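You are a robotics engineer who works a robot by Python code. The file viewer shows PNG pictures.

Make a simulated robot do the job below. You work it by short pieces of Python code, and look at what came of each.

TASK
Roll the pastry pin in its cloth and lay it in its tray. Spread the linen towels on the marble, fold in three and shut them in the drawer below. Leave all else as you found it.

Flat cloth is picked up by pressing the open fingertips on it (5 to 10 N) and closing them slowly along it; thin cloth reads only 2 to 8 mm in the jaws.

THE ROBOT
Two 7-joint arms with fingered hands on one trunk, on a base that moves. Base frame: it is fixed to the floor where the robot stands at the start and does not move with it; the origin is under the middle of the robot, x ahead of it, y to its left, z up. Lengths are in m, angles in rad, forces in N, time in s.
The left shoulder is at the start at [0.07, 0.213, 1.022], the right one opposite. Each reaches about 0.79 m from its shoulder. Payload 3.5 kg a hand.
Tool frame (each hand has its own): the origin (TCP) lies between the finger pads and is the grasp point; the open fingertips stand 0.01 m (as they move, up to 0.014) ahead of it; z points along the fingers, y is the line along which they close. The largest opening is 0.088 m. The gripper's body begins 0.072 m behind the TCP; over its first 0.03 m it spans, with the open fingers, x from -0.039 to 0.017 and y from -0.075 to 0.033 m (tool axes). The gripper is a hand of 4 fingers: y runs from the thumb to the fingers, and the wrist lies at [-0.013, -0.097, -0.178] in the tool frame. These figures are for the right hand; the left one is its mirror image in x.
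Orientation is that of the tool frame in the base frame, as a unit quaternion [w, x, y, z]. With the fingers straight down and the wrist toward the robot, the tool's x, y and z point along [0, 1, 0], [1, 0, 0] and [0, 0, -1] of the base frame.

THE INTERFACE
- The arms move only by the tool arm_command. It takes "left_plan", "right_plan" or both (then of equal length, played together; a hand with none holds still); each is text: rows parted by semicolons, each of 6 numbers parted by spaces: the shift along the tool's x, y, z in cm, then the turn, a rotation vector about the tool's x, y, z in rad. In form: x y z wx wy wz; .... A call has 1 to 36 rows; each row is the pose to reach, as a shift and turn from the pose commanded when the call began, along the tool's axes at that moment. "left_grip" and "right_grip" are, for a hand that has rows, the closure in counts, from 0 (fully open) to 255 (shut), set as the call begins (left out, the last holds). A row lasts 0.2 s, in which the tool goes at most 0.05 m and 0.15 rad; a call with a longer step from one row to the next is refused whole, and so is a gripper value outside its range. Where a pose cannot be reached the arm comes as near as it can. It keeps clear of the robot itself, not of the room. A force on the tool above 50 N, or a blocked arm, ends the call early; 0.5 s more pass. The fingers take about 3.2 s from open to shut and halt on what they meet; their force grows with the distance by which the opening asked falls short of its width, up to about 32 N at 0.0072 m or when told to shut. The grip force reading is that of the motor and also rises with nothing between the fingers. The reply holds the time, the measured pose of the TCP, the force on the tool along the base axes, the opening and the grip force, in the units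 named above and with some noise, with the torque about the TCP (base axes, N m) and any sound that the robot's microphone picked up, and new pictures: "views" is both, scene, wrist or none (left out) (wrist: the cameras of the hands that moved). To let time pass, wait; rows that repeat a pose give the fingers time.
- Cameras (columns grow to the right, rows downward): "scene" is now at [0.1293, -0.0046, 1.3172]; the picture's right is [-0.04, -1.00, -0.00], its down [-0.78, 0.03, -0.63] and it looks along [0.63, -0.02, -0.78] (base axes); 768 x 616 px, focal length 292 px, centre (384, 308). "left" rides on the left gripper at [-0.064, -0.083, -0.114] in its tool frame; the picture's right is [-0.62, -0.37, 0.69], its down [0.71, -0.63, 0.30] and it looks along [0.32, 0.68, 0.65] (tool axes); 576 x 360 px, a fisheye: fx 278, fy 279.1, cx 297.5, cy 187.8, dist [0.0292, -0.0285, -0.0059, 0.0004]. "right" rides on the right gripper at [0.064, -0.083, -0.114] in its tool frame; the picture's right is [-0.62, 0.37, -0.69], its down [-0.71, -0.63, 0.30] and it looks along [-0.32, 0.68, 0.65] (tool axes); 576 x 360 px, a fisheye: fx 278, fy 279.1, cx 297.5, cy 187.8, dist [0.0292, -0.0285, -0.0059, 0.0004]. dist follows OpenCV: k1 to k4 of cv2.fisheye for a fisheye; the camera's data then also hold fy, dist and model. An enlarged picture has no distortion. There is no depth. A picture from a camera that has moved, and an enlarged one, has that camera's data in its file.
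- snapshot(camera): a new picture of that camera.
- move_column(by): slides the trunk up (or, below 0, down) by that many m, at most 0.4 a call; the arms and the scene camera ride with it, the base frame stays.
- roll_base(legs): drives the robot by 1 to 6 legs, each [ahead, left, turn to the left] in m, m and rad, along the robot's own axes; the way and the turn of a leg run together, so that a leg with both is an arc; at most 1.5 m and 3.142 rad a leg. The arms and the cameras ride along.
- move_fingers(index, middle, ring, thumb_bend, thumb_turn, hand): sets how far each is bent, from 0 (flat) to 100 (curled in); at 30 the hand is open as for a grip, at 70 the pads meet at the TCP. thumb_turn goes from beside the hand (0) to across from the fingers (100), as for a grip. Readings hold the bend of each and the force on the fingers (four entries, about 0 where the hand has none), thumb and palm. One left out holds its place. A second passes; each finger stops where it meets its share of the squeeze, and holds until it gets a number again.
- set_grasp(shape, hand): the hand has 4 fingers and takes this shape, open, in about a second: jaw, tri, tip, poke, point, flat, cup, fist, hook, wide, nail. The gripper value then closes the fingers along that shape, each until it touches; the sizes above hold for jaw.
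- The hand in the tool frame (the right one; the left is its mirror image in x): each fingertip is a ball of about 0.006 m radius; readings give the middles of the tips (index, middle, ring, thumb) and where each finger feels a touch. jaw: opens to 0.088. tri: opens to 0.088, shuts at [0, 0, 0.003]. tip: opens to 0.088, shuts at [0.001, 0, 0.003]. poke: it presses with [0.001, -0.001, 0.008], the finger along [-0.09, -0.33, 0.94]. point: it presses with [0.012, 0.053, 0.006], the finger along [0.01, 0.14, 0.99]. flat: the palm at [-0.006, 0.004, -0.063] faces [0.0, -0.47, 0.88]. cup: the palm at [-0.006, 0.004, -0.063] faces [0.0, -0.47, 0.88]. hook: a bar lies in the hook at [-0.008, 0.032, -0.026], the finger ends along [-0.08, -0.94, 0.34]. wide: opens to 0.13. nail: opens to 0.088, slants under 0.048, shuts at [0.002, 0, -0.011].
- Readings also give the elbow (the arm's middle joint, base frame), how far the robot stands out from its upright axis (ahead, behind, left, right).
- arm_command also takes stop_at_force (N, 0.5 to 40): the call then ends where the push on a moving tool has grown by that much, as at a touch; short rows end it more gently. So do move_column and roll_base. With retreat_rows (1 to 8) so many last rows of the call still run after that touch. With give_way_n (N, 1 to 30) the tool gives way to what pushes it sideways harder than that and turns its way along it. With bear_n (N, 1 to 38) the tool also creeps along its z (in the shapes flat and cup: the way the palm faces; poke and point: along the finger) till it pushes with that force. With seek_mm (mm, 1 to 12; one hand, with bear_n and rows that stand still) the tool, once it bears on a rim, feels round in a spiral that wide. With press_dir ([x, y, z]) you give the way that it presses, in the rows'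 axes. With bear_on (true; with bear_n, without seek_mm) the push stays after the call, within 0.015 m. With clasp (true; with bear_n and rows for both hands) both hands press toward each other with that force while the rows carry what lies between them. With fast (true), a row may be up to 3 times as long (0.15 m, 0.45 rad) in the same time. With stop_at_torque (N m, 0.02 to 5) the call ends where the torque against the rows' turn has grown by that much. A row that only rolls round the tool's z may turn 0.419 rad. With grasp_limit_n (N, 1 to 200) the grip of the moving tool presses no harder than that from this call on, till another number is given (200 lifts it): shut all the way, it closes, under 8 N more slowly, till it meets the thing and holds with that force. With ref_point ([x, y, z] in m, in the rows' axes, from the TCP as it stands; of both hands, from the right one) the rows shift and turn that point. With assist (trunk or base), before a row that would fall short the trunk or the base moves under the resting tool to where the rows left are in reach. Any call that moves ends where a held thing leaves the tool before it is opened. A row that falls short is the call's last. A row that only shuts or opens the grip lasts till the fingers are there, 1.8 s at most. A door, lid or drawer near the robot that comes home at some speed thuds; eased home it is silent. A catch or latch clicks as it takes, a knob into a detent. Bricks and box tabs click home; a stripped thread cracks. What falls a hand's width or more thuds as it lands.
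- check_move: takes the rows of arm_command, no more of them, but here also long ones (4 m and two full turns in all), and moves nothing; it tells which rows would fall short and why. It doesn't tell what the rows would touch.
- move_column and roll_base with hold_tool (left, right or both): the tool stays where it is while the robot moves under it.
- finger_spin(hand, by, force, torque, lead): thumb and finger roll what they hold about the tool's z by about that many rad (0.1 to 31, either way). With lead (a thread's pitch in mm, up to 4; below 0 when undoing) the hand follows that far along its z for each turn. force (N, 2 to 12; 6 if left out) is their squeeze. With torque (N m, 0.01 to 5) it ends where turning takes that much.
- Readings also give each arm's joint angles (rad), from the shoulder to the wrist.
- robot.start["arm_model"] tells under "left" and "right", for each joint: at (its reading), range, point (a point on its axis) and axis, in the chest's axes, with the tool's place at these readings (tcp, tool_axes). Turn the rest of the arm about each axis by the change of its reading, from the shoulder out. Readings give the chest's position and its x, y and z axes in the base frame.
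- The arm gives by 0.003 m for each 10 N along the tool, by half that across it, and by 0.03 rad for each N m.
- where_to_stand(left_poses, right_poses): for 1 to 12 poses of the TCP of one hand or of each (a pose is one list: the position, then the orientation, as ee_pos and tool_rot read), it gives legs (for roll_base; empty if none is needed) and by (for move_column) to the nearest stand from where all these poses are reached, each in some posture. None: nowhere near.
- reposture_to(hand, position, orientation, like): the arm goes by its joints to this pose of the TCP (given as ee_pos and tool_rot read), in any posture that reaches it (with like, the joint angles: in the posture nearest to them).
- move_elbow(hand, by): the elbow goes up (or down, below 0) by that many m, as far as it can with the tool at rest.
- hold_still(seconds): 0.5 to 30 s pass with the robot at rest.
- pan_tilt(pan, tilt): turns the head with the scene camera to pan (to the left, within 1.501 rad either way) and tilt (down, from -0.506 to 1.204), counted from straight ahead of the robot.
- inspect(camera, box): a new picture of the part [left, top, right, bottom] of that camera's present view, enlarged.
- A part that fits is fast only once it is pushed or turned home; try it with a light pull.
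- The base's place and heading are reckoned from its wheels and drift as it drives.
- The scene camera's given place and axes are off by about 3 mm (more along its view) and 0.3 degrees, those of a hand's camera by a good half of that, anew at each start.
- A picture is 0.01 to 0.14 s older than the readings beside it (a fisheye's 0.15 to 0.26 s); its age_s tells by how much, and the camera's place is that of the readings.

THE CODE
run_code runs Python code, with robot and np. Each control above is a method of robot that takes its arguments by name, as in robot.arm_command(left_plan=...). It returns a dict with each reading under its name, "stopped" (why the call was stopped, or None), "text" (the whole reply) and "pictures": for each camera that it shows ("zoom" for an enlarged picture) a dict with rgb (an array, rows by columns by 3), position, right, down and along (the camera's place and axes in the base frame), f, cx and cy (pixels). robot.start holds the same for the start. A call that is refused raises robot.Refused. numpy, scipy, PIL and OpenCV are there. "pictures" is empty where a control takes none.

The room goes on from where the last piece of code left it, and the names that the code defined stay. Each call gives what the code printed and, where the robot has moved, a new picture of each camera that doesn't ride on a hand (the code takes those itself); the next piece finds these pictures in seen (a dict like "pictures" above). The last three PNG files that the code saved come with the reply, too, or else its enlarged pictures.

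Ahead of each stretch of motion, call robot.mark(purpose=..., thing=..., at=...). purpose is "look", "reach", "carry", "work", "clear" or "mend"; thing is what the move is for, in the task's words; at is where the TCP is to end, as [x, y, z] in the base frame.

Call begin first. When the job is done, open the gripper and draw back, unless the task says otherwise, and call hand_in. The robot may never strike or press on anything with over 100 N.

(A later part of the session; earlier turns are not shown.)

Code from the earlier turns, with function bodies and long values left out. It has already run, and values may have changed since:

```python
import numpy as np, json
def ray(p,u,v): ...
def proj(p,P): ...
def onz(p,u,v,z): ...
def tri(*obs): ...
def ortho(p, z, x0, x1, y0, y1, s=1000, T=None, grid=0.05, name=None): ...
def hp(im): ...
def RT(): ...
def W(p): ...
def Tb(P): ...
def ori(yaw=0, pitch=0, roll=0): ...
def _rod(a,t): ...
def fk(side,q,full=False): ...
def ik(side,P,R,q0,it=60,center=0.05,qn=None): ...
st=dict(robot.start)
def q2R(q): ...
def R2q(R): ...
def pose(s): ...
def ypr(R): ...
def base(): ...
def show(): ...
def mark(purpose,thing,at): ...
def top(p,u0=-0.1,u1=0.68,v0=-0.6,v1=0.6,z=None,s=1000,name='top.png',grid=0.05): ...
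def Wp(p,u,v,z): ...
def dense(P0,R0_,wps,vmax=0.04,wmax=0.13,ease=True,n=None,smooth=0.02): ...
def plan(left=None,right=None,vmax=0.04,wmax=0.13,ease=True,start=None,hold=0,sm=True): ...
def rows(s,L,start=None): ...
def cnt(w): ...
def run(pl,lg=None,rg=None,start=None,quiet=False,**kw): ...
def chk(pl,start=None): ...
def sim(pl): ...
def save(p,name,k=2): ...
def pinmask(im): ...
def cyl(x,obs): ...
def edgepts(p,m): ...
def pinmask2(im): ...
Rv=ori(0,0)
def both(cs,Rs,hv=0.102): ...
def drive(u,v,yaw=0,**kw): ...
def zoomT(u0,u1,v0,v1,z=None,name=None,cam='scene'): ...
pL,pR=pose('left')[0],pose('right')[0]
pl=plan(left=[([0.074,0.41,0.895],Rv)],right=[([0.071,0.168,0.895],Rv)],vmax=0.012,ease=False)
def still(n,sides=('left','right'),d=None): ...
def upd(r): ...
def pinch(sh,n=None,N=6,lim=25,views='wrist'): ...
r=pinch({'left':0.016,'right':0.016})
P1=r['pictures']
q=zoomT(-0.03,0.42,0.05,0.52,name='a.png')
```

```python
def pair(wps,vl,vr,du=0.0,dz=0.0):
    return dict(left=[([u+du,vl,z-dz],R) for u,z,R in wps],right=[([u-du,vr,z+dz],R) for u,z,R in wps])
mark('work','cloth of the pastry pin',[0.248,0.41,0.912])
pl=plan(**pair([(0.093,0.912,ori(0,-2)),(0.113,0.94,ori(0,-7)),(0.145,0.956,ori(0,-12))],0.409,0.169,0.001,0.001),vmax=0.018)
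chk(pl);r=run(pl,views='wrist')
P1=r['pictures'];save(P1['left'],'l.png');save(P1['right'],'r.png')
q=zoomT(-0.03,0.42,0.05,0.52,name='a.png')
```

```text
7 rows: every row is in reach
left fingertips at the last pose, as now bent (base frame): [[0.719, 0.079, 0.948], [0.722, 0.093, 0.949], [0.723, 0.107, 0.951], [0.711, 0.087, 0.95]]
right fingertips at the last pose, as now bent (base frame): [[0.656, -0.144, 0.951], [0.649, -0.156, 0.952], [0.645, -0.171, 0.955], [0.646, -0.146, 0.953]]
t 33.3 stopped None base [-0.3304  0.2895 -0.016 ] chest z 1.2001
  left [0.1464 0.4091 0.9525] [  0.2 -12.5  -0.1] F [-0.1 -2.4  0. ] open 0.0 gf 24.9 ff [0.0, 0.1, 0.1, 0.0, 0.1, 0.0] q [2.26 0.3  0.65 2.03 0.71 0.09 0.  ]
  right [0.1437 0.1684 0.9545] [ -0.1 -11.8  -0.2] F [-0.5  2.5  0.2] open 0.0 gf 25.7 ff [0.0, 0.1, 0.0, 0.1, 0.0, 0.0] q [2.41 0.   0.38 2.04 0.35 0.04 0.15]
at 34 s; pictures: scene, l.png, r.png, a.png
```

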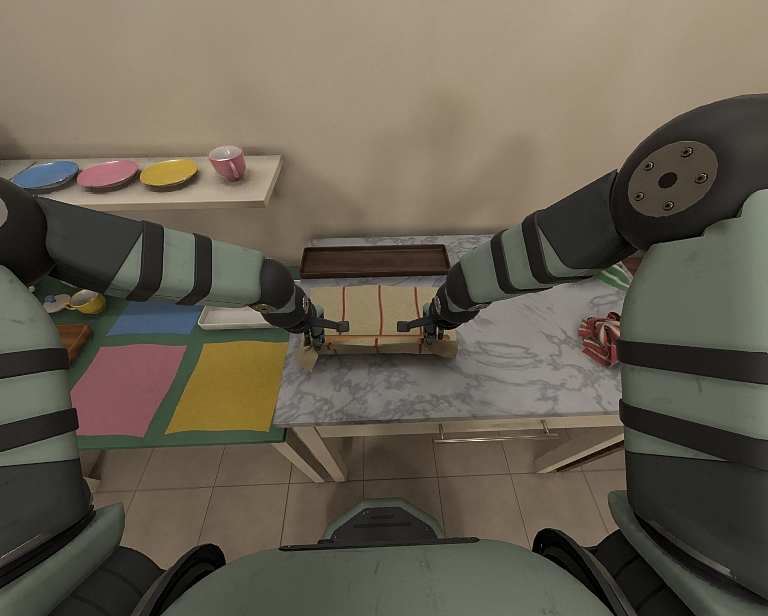

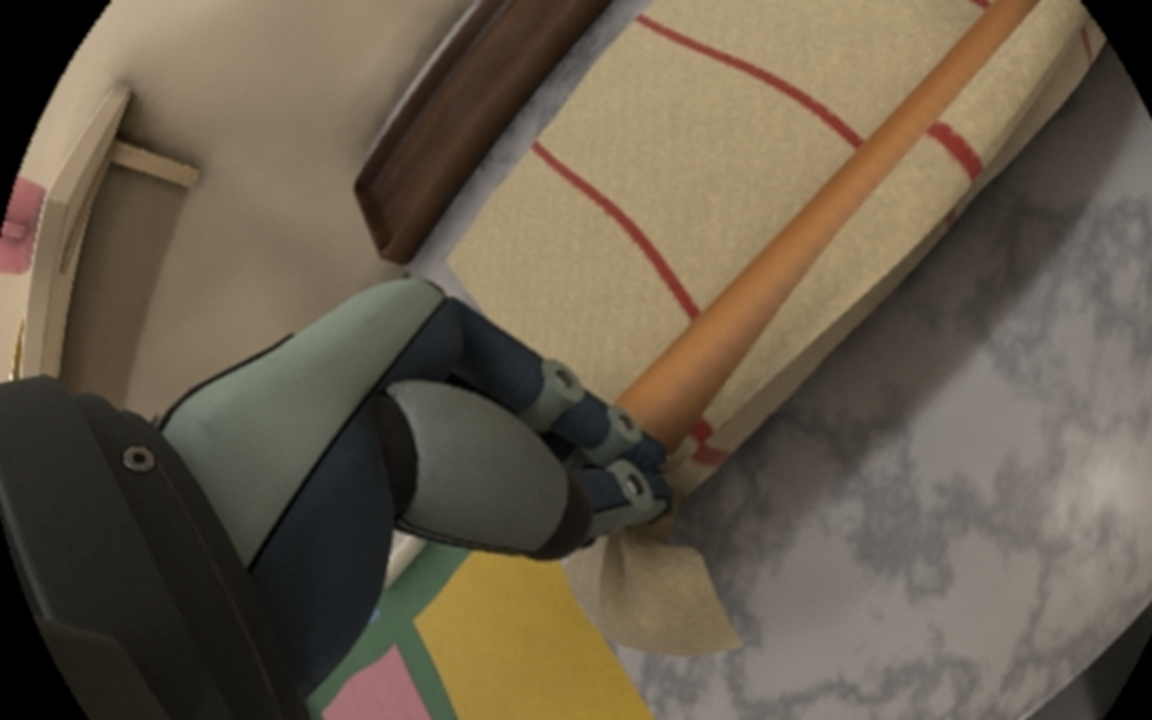

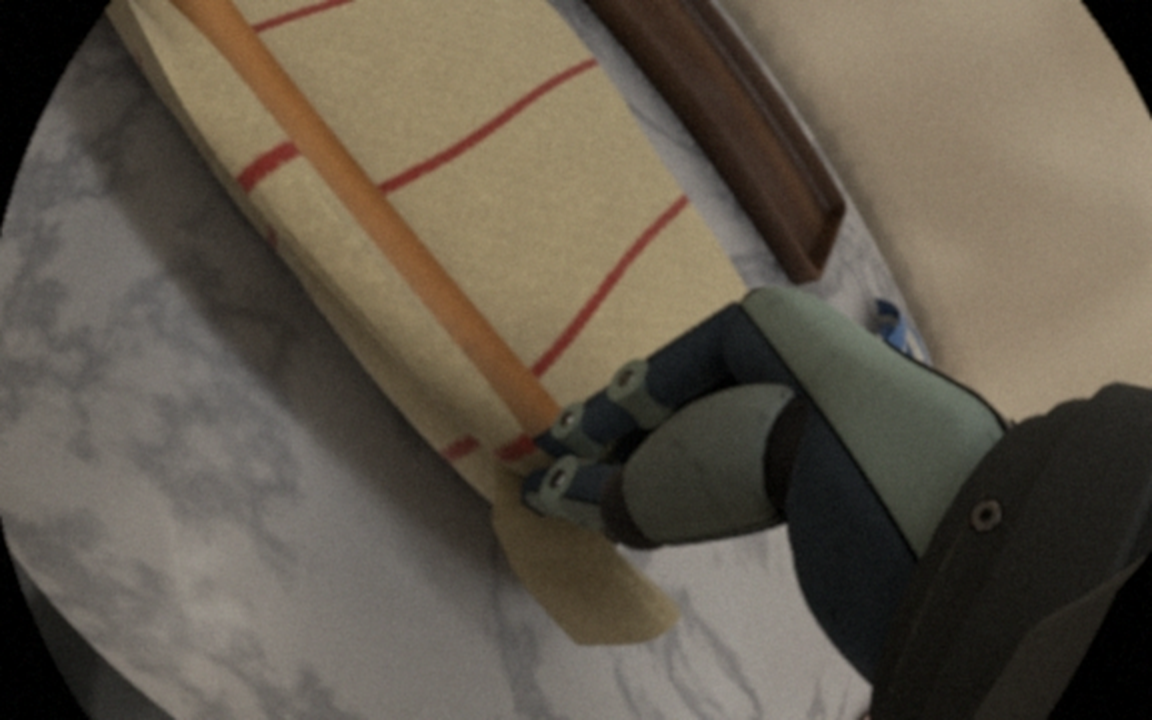

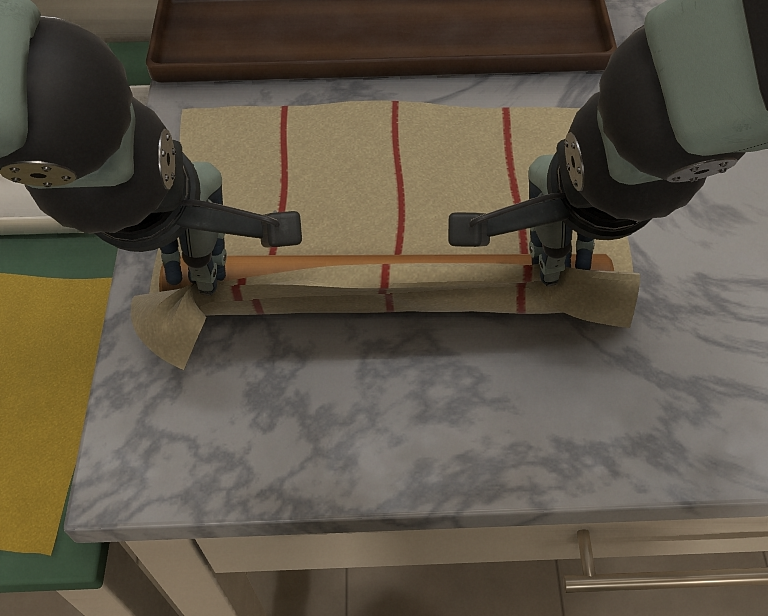

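```python
pl=plan(**pair([(0.19,0.955,ori(0,-18)),(0.228,0.94,ori(0,-25)),(0.255,0.908,ori(0,-30))],0.408,0.170,0.001,0.001),vmax=0.016)
chk(pl);r=run(pl,views='wrist')
P1=r['pictures'];save(P1['left'],'l.png');save(P1['right'],'r.png')
q=zoomT(-0.03,0.42,0.05,0.52,name='a.png')
```

```text
10 rows: every row is in reach
left fingertips at the last pose, as now bent (base frame): [[0.824, 0.049, 0.903], [0.827, 0.063, 0.903], [0.829, 0.077, 0.907], [0.817, 0.057, 0.908]]
right fingertips at the last pose, as now bent (base frame): [[0.762, -0.17, 0.904], [0.755, -0.183, 0.907], [0.753, -0.198, 0.91], [0.753, -0.173, 0.909]]
t 36.0 stopped None base [-0.3304  0.2895 -0.016 ] chest z 1.2001
  left [0.2563 0.4077 0.9067] [ -0.2 -29.8   0.1] F [ 0.2 -1.9  0.5] open 0.0 gf 25.7 ff [0.0, 0.0, 0.1, 0.0, 0.0, 0.0] q [ 1.9   0.04  0.52  1.07  0.65 -0.61 -0.34]
  right [0.2543 0.1701 0.9083] [ -0.1 -30.2   0.2] F [-0.2  1.8  0.2] open 0.0 gf 25.1 ff [0.1, 0.0, 0.1, 0.0, 0.0, 0.0] q [ 1.95 -0.09  0.26  1.1   0.3  -0.71 -0.05]
at 36 s; pictures: scene, l.png, r.png, a.png
```

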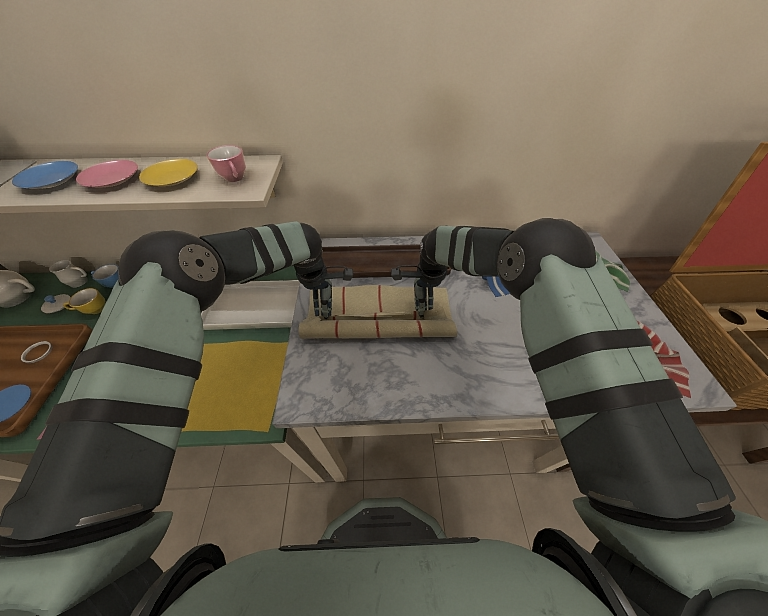

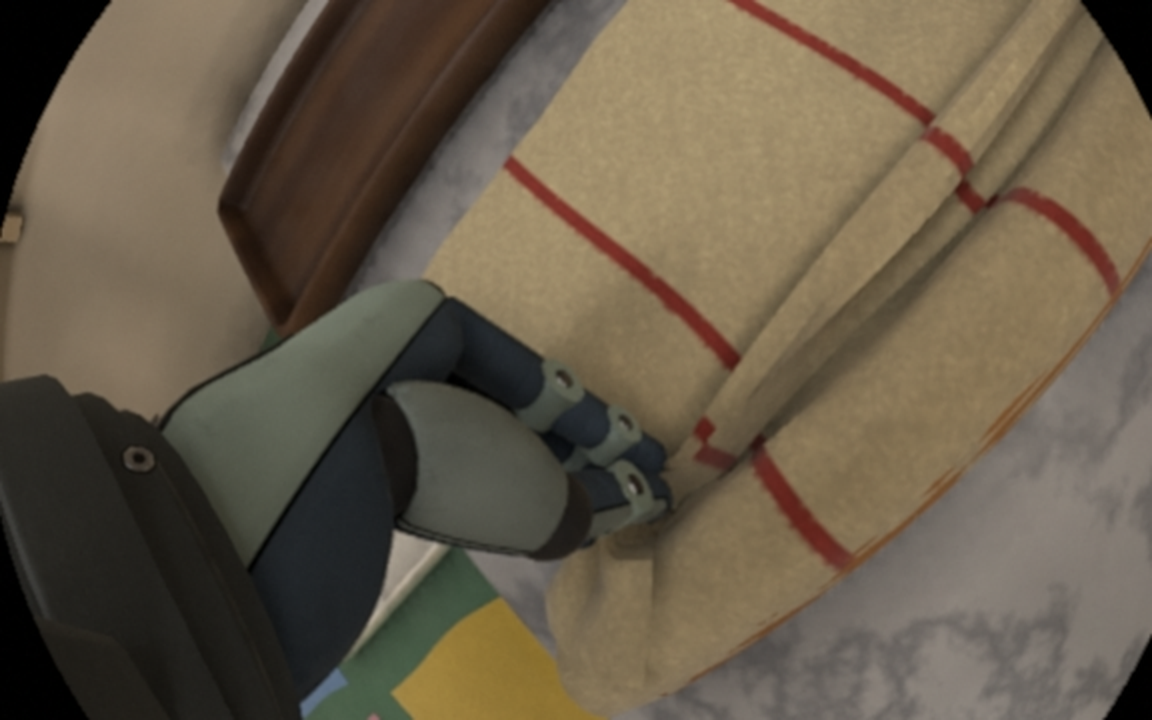

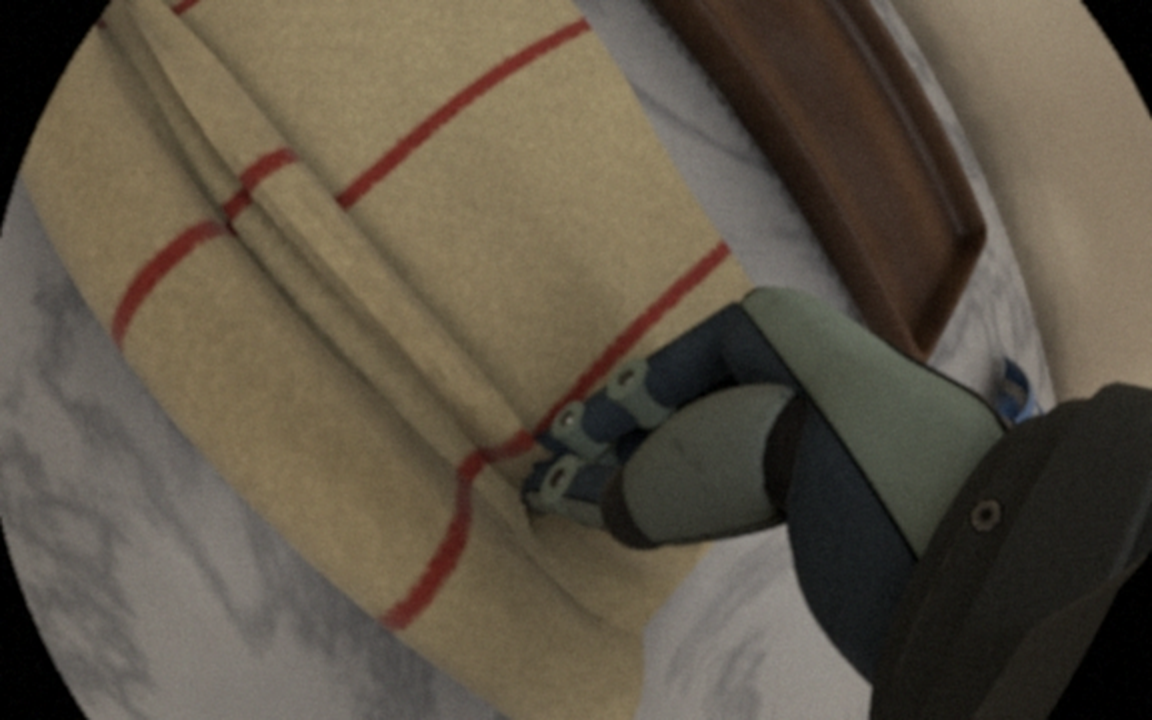

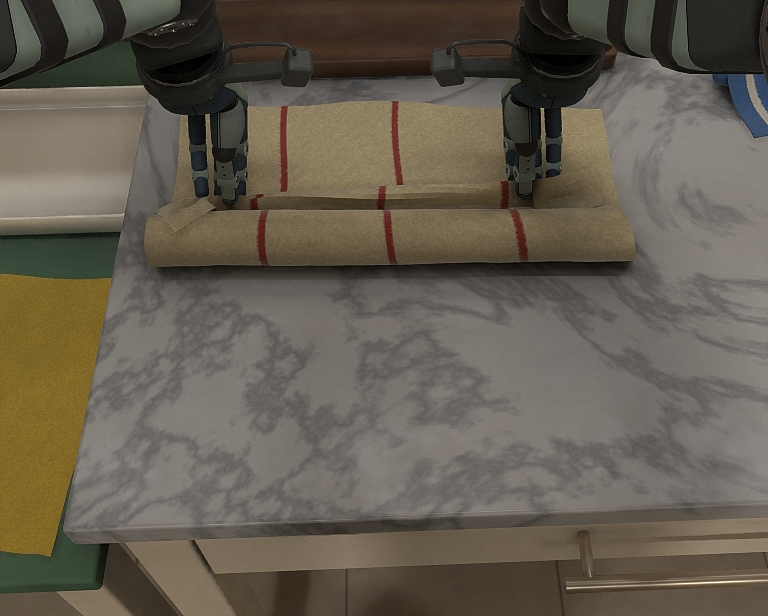

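```python
print('roll',Wp(q,390,237,0.903),Wp(q,146,238,0.903),Wp(q,635,233,0.903))
mark('clear','cloth of the pastry pin',[0.22,0.39,0.99])
pl=plan(**pair([(0.258,0.898,ori(0,-30))],0.407,0.171,0.001,0.001),vmax=0.006,ease=False,hold=2)
r=run(pl,lg=0.022,rg=0.022,quiet=True)
pl=plan(**pair([(0.265,0.945,ori(0,-22)),(0.16,0.995,ori(0,23))],0.395,0.175),vmax=0.035,wmax=0.14)
chk(pl);r=run(pl,lg=0.06,rg=0.06)
q=zoomT(-0.03,0.42,0.05,0.52,name='a.png')
mark('reach','pastry pin in its cloth',[0.15,0.39,0.92])
try:
    r=upd(robot.set_grasp(shape='flat',hand='both'))
except Exception as e:
    print(e)
    r=upd(robot.set_grasp(shape='flat',hand='left'));r=upd(robot.set_grasp(shape='flat',hand='right'))
show();print(st['left_fingertips'],st['right_fingertips'])
save(robot.snapshot(camera='left')['pictures']['left'],'l.png')
q=zoomT(-0.03,0.42,0.05,0.52,name='b.png')
```

```text
roll [0.2128 0.2775 0.903 ] [0.2213 0.471  0.903 ] [0.207  0.0822 0.903 ]
9 rows: every row is in reach
left fingertips at the last pose, as now bent (base frame): [[0.744, 0.057, 0.998], [0.749, 0.07, 1.0], [0.75, 0.084, 1.002], [0.714, 0.07, 0.986]]
right fingertips at the last pose, as now bent (base frame): [[0.687, -0.145, 0.998], [0.683, -0.158, 0.999], [0.679, -0.172, 1.001], [0.655, -0.142, 0.985]]
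t 39.8 stopped None base [-0.3304  0.2895 -0.016 ] chest z 1.201
  left [0.1607 0.3945 0.9959] [ 0.3 22.5 -0. ] F [ 0.   0.  -0.1] open 0.0617 gf 0.0 ff [0.0, 0.0, 0.0, 0.0, 0.0, 0.0] q [2.28 0.04 0.65 2.32 1.06 0.85 0.66]
  right [0.159  0.1737 0.9946] [ 0.3 23.1 -0.3] F [ 0.2  0.1 -0.2] open 0.0593 gf 0.0 ff [0.1, 0.0, 0.0, 0.0, 0.0, 0.0] q [ 2.42 -0.22  0.45  2.33  0.74  0.83  0.7 ]
no such shape or hand
t 41.6 stopped None base [-0.3304  0.2895 -0.016 ] chest z 1.2009
  left [0.1608 0.3948 0.9958] [ 0.3 22.5 -0. ] F [-0.   0.1 -0.1] open 0.0 gf 0.1 ff [0.0, 0.0, 0.0, 0.1, 0.0, 0.0] q [2.28 0.04 0.65 2.32 1.06 0.84 0.65]
  right [0.1592 0.1749 0.994 ] [ 0.2 23.1 -0.3] F [0.2 0.1 0.1] open 0.0806 gf 0.1 ff [0.0, 0.0, 0.1, 0.0, 0.0, 0.0] q [ 2.42 -0.22  0.45  2.32  0.74  0.83  0.7 ]
[[-0.0099, 0.081, -0.0204], [0.0081, 0.0893, -0.0162], [0.027, 0.0818, -0.0198], [-0.0357, 0.0484, -0.0405]] [[0.0089, 0.0792, -0.0177], [-0.0091, 0.0845, -0.0108], [-0.0272, 0.0753, -0.0137], [0.0386, 0.0439, -0.0386]]
at 42 s; pictures: scene, a.png, l.png, b.png
```

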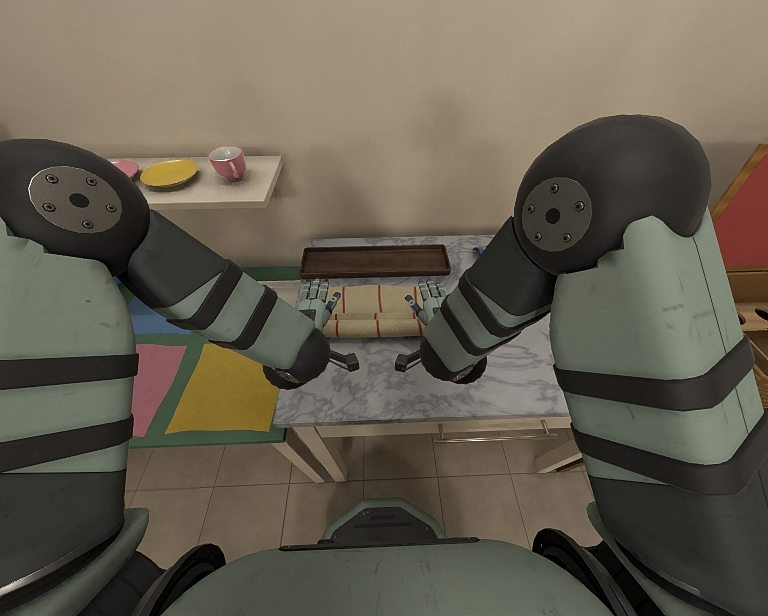

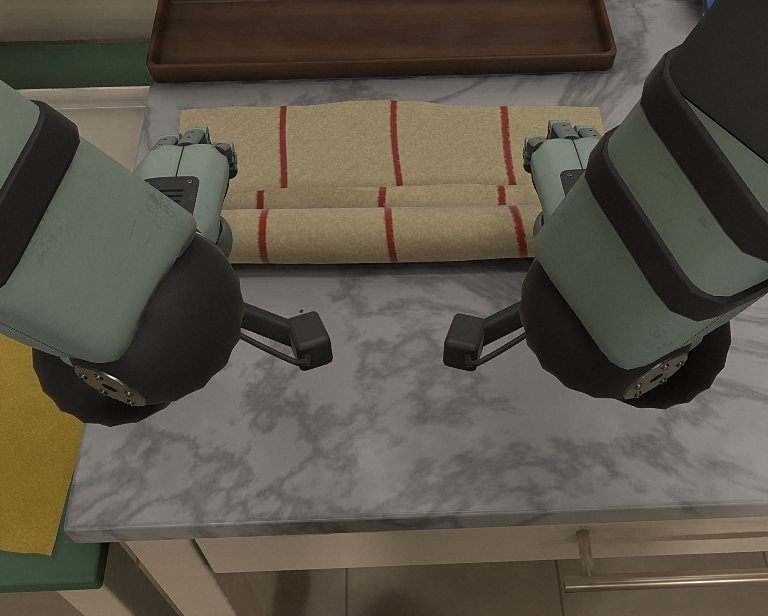

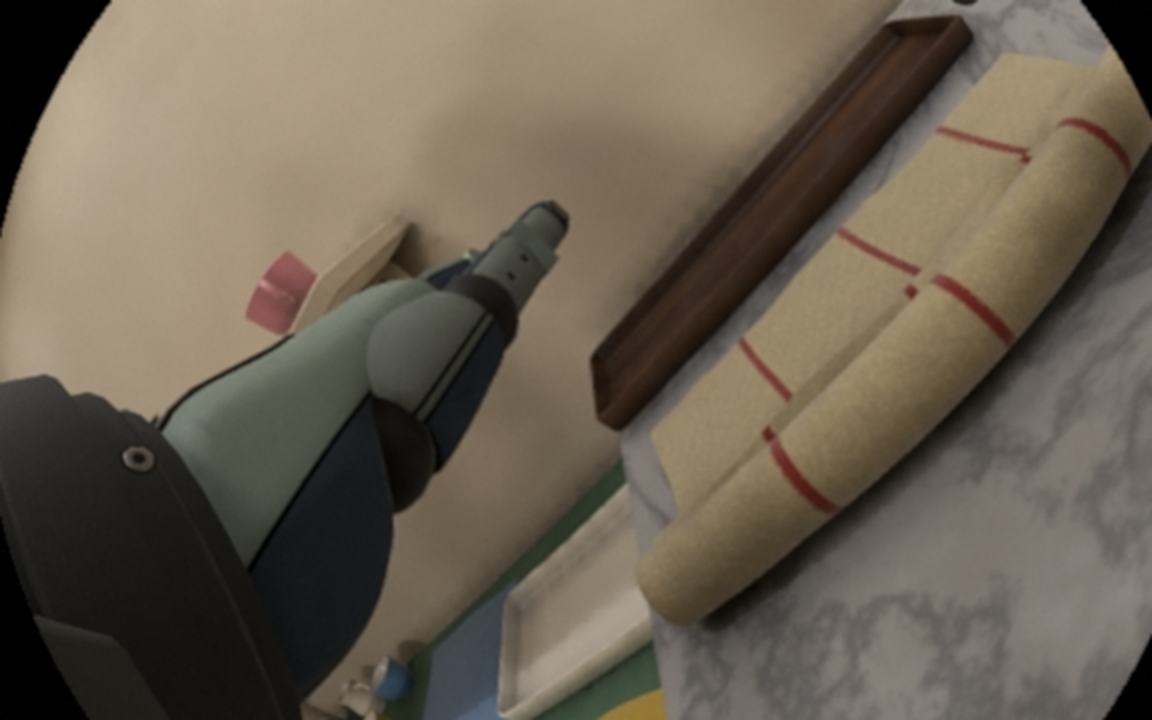

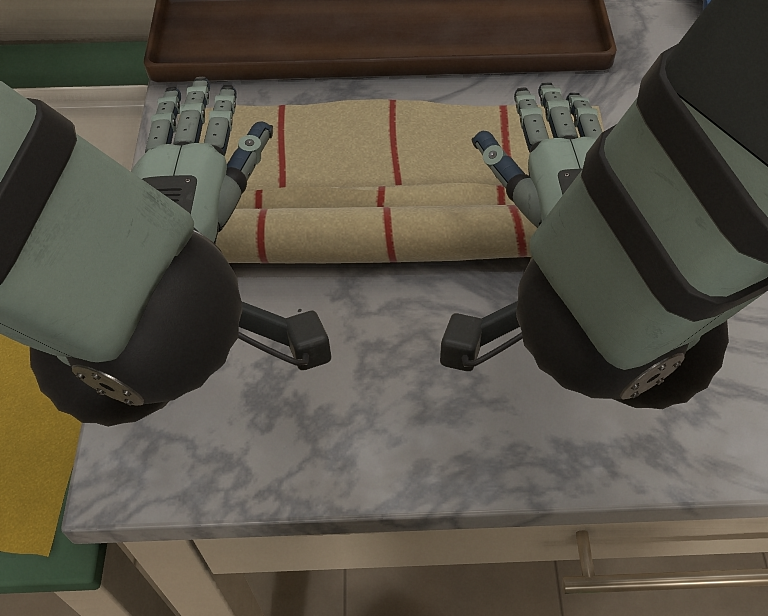

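```python
Rf=ori(0,28)
pl=plan(**pair([(0.160,0.886,Rf)],0.372,0.185,0.003,0.0015),vmax=0.03)
chk(pl);r=run(pl,quiet=True)
r=run(still(5),bear_n=4)
q=zoomT(-0.03,0.42,0.05,0.52,name='a.png')
save(robot.snapshot(camera='left')['pictures']['left'],'l.png')
```

```text
6 rows: left hand would fall short: row 5, 6 (row 5: the arm would meet the other arm; short by 0.007 m and 0.0 rad; another posture of the arm reaches the last pose; with assist the robot looks for a place from which the rows are in reach)
left fingertips at the last pose, as now bent (base frame): [[0.783, 0.018, 0.94], [0.796, 0.033, 0.94], [0.793, 0.053, 0.94], [0.739, 0.004, 0.942]]
right fingertips at the last pose, as now bent (base frame): [[0.732, -0.143, 0.941], [0.736, -0.162, 0.938], [0.722, -0.177, 0.936], [0.701, -0.103, 0.942]]
t 44.7 stopped None base [-0.3304  0.2895 -0.016 ] chest z 1.2004
  left [0.1631 0.3741 0.891 ] [-0.  27.4  0. ] F [-0.1  0.1  0. ] open 0.0 gf 0.1 ff [0.0, 0.0, 0.0, 0.1, 0.0, 0.1] q [ 1.84 -0.28  0.48  2.05  1.4   1.04  1.16]
  right [0.1576 0.1839 0.8875] [ 0.1 27.8 -0.2] F [ 0.1  0.4 -0.1] open 0.0 gf 0.0 ff [0.0, 0.0, 0.0, 0.0, 0.0, 0.0] q [ 1.83 -0.34  0.41  2.07  1.39  1.06  1.23]
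  off left [ 0.0003 -0.0004 -0.0072]
  off right [-0.0002 -0.0004 -0.0076]
at 45 s; pictures: scene, a.png, l.png
```

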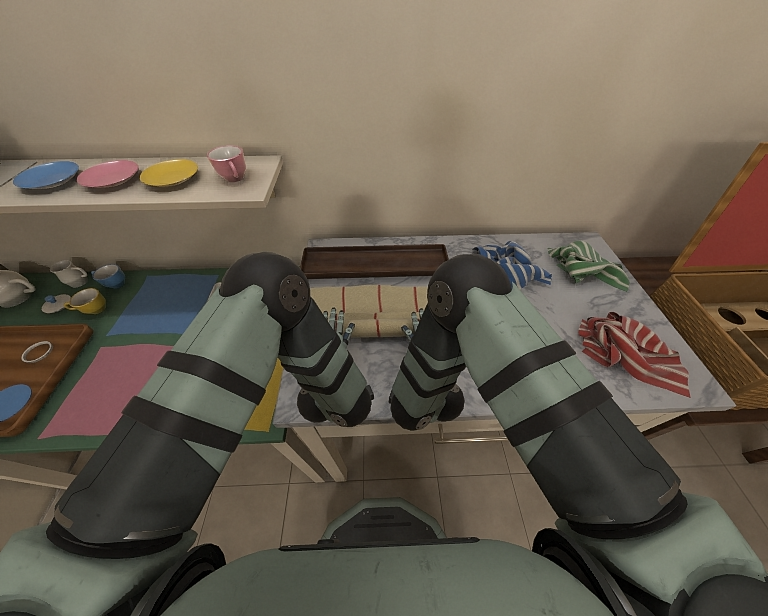

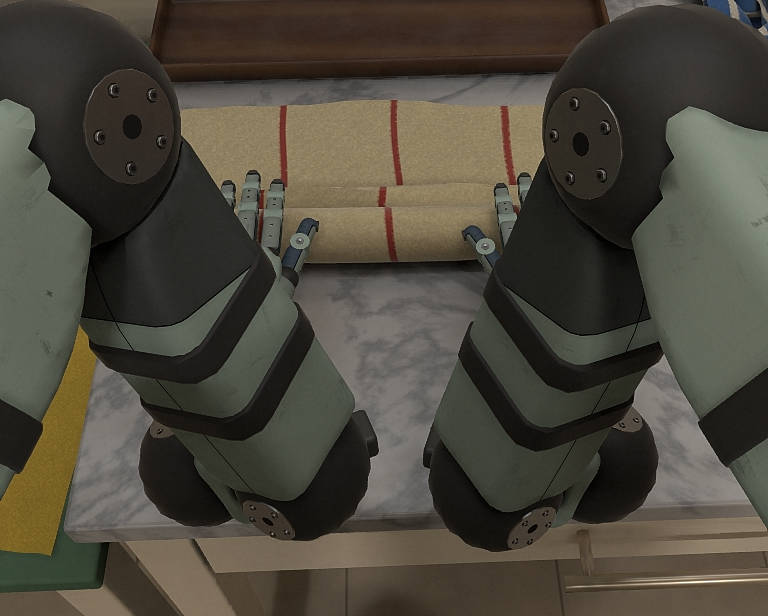

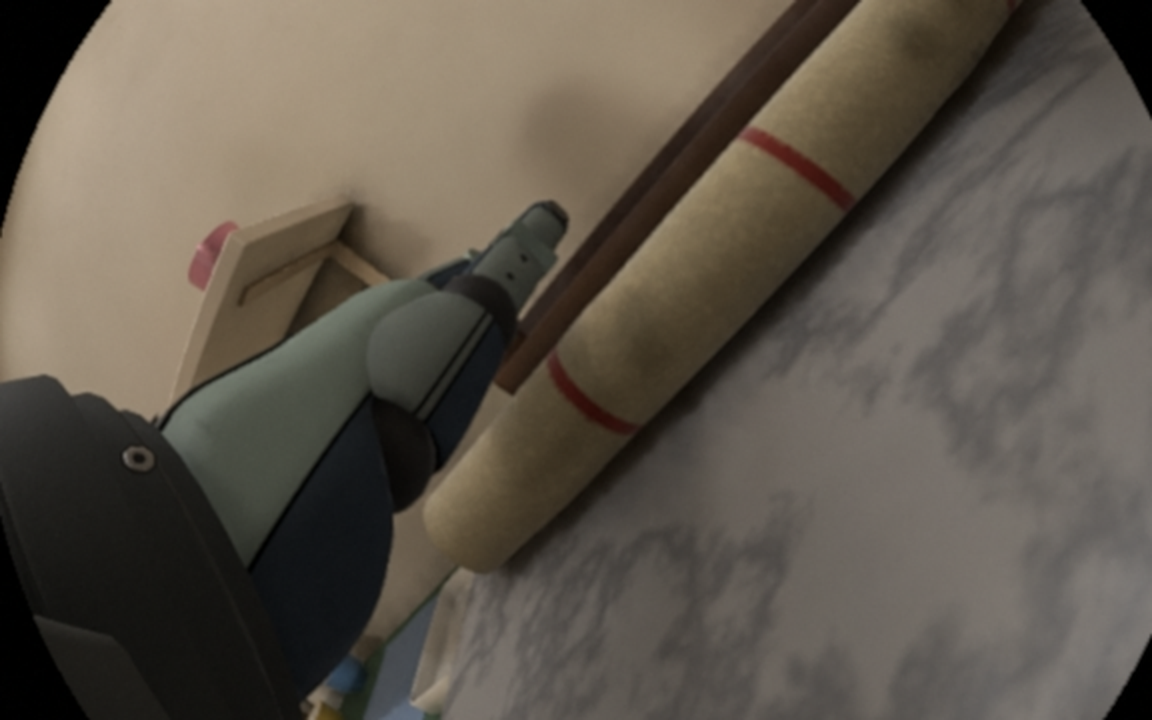

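```python
def ok(pl,start=None):
    r=robot.check_move(**{s+'_plan':rows(s,L,start) for s,L in pl.items()});t=r['text'].split('\n')[0];print(len(next(iter(pl.values()))),'rows:',t)
    return 'every row is in reach' in t
pl=plan(**pair([(0.160,0.876,Rf)],0.392,0.168,0.003,0.0),vmax=0.01);ok(pl)
pl2=plan(**pair([(0.160,0.876,Rf),(0.41,0.876,Rf)],0.392,0.168,0.003,0.0),vmax=0.02);ok(pl2);sim(pl2)
```

```text
4 rows: every row is in reach
16 rows: every row is in reach
left maxerr 0.0 minmargin 0.08 q end [ 1.56  0.08  0.62  0.93  0.22  0.53 -0.49] elbow [0.0404 0.5047 1.1745]
right maxerr 0.0 minmargin 0.06 q end [ 1.58  0.09  0.6   0.96  0.19  0.53 -0.49] elbow [0.035  0.0607 1.1787]
at 45 s; pictures: scene
```

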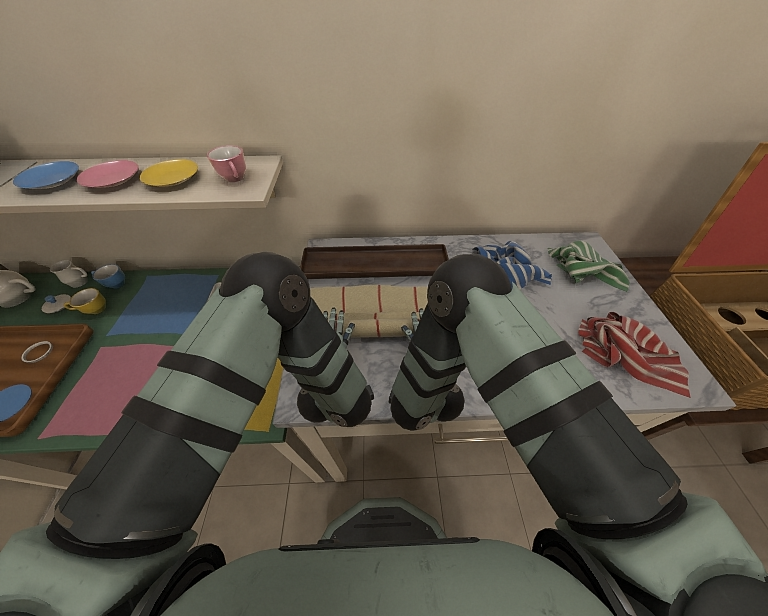

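```python
pl=plan(**pair([(0.160,0.881,Rf)],0.392,0.168,0.003,0.0),vmax=0.012,ease=False)
r=run(pl,quiet=True)
r=run(still(7),bear_n=4)
save(robot.snapshot(camera='left')['pictures']['left'],'l.png')
save(robot.snapshot(camera='right')['pictures']['right'],'r.png')
```

```text
t 48.2 stopped None base [-0.3304  0.2895 -0.016 ] chest z 1.2004
  left [0.1632 0.3924 0.8703] [-0.1 27.9 -0. ] F [-0.1  0.1 -0.2] open 0.0 gf 0.0 ff [0.0, 0.0, 0.0, 0.0, 0.1, 0.0] q [ 1.75 -0.26  0.41  2.01  1.42  1.12  1.21]
  right [0.156  0.1688 0.8713] [ 0.1 27.8 -0.2] F [ 0.3 -0.1  0.3] open 0.0 gf 0.0 ff [0.0, 0.0, 0.1, 0.1, 0.0, 0.0] q [ 1.77 -0.32  0.35  2.04  1.41  1.12  1.27]
  off left [ 0.0006  0.0003 -0.0106]
  off right [ 0.0002  0.0004 -0.0101]
at 48 s; pictures: scene, l.png, r.png
```

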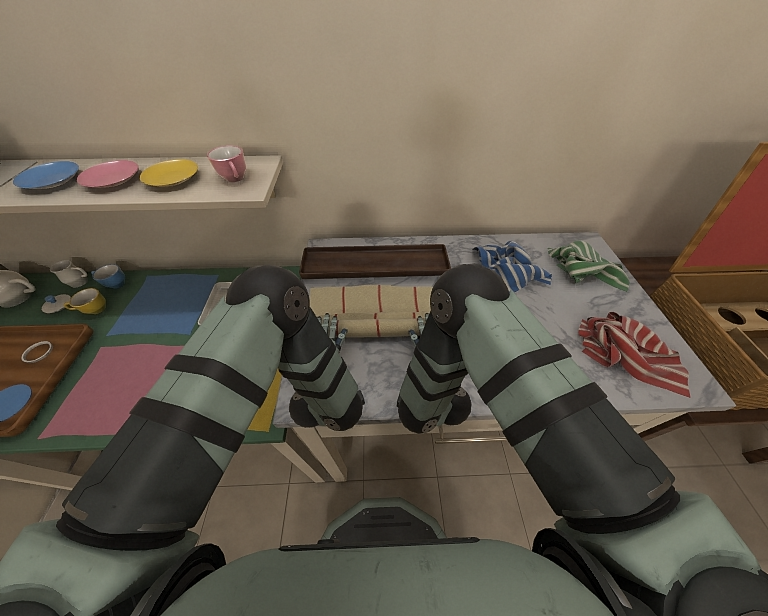

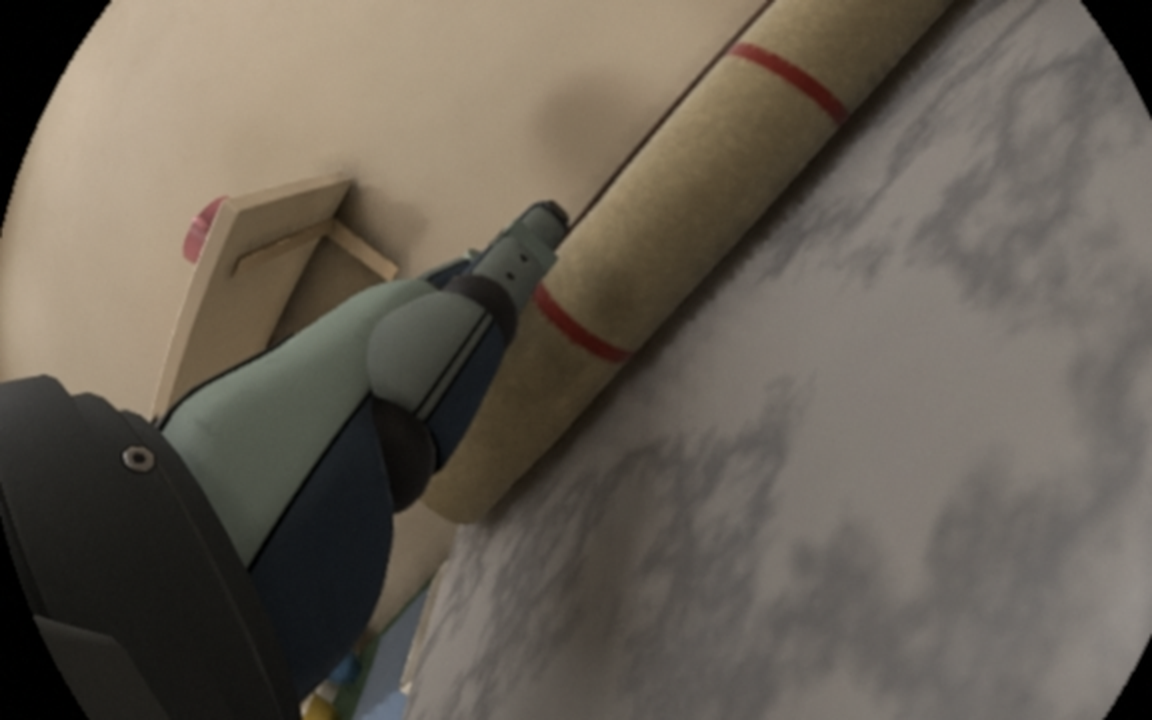

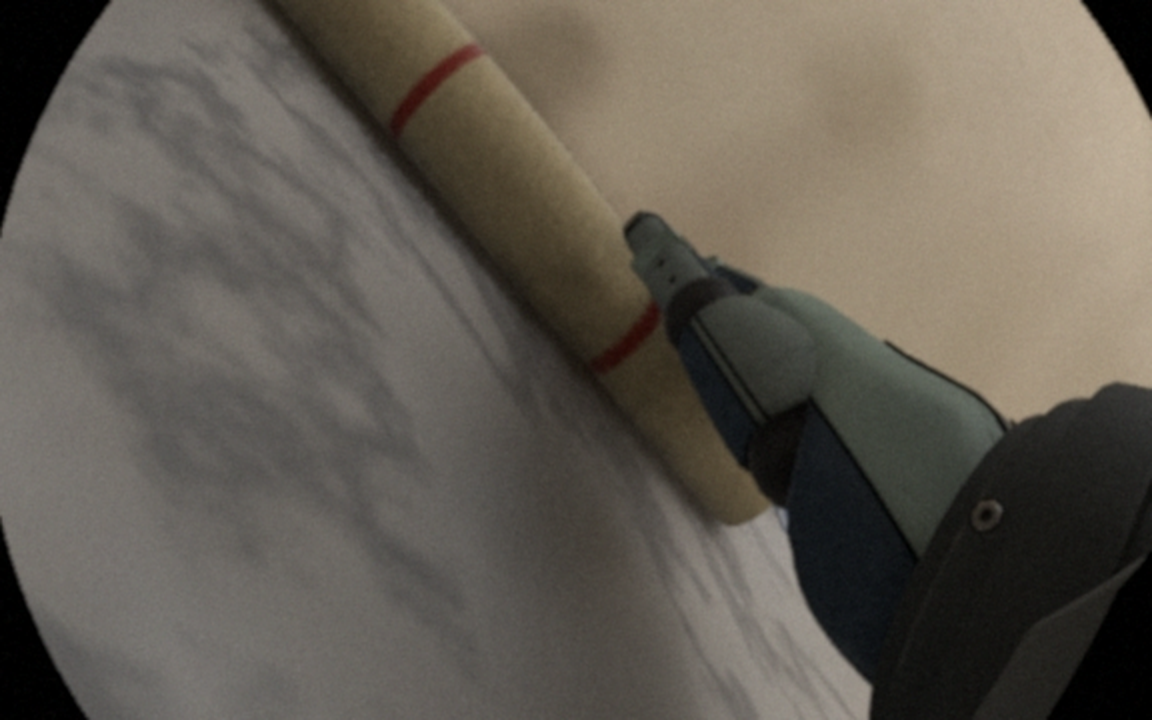

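```python
r=run(still(5),bear_n=5)
print(st['left_fingertips'],st['right_fingertips'],st['left_torque'],st['right_torque'])
save(robot.snapshot(camera='left')['pictures']['left'],'l.png')
```

```text
t 49.7 stopped None base [-0.3304  0.2895 -0.016 ] chest z 1.2005
  left [0.1632 0.3921 0.864 ] [-0.  28.1  0. ] F [0.6 0.7 2.8] open 0.0 gf 0.1 ff [0.1, 0.0, 0.0, 0.0, 0.0, 0.0] q [ 1.73 -0.27  0.39  1.99  1.43  1.12  1.21]
  right [0.157  0.1688 0.8693] [ 0.1 28.3 -0.2] F [ 0.2 -0.4  4.6] open 0.0 gf 0.0 ff [0.0, 0.0, 0.0, 0.0, 0.1, 0.0] q [ 1.75 -0.32  0.34  2.02  1.42  1.12  1.28]
  off left [-0.     -0.0003 -0.0063]
[[-0.0097, 0.0828, -0.0216], [0.0081, 0.0893, -0.0162], [0.0273, 0.0828, -0.0207], [-0.0345, 0.0474, -0.0393]] [[0.0098, 0.0824, -0.0226], [-0.0087, 0.089, -0.0157], [-0.0284, 0.0828, -0.021], [0.0339, 0.0481, -0.0388]] [-0.05, -0.1, -0.01] [-0.06, -0.24, 0.02]
at 50 s; pictures: scene, l.png
```

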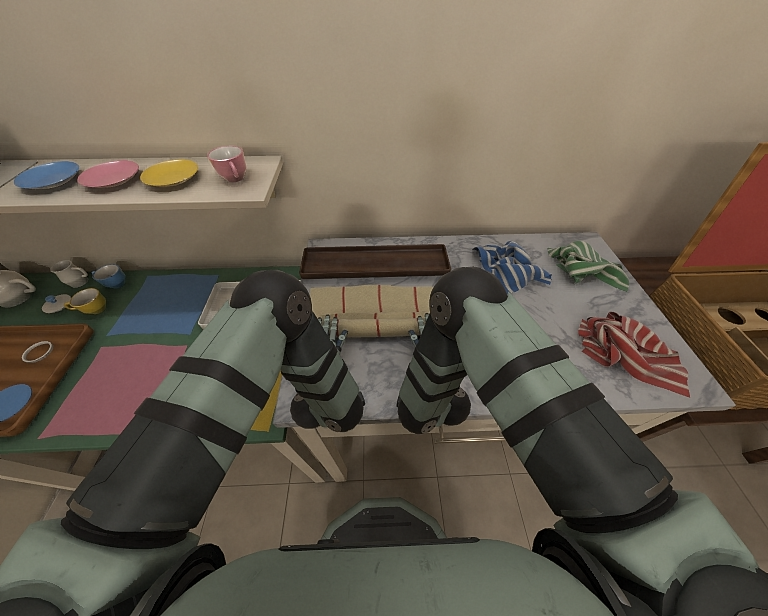

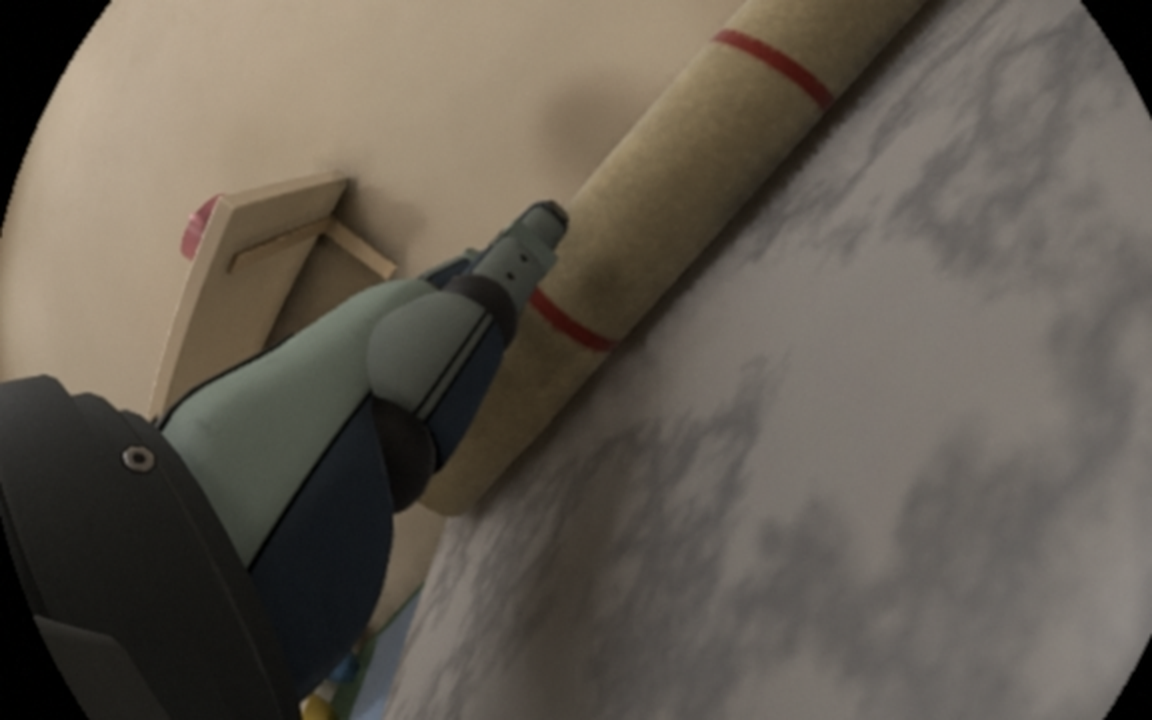

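```python
def stroke(d,step=0.009,N=4.5,dz=0.0,sides=('left','right'),**kw):
    n=int(np.ceil(abs(d)/step));pl={}
    for s in sides:
        p,R=pose(s);pl[s]=[(p+np.array([d,0,dz])*(i+1)/n,R) for i in range(n)]
    return run(pl,bear_n=N,**kw)
mark('work','pastry pin in its cloth',[0.32,0.392,0.868])
r=stroke(0.08)
print(st['left_torque'],st['right_torque'])
q=zoomT(0.1,0.5,0.05,0.52,name='a.png');print(Wp(q,384,300,0.903))
save(robot.snapshot(camera='left')['pictures']['left'],'l.png')
save(robot.snapshot(camera='right')['pictures']['right'],'r.png')
```

```text
t 52.3 stopped None base [-0.3304  0.2895 -0.016 ] chest z 1.2003
  left [0.2416 0.3912 0.8674] [-0.2 28.7 -0.6] F [-2.5 -1.8 10.2] open 0.0 gf 0.1 ff [0.0, 0.0, 0.0, 0.0, 1.0, 0.1] q [ 1.87 -0.32  0.16  1.79  0.65  0.97  0.66]
  right [0.2347 0.1691 0.8714] [-0.1 28.6  0.8] F [-1.  -0.6  8.4] open 0.0 gf 0.0 ff [0.1, 0.1, 0.1, 0.1, 0.8, 0.0] q [ 1.89 -0.37  0.11  1.82  0.62  0.97  0.72]
  off left [-0.0016 -0.0009  0.0034]
  off right [-0.0023  0.0003  0.0021]
[-0.26, -0.13, -0.06] [0.23, -0.22, 0.09]
[0.2725 0.2838 0.903 ]
at 52 s; pictures: scene, a.png, l.png, r.png
```

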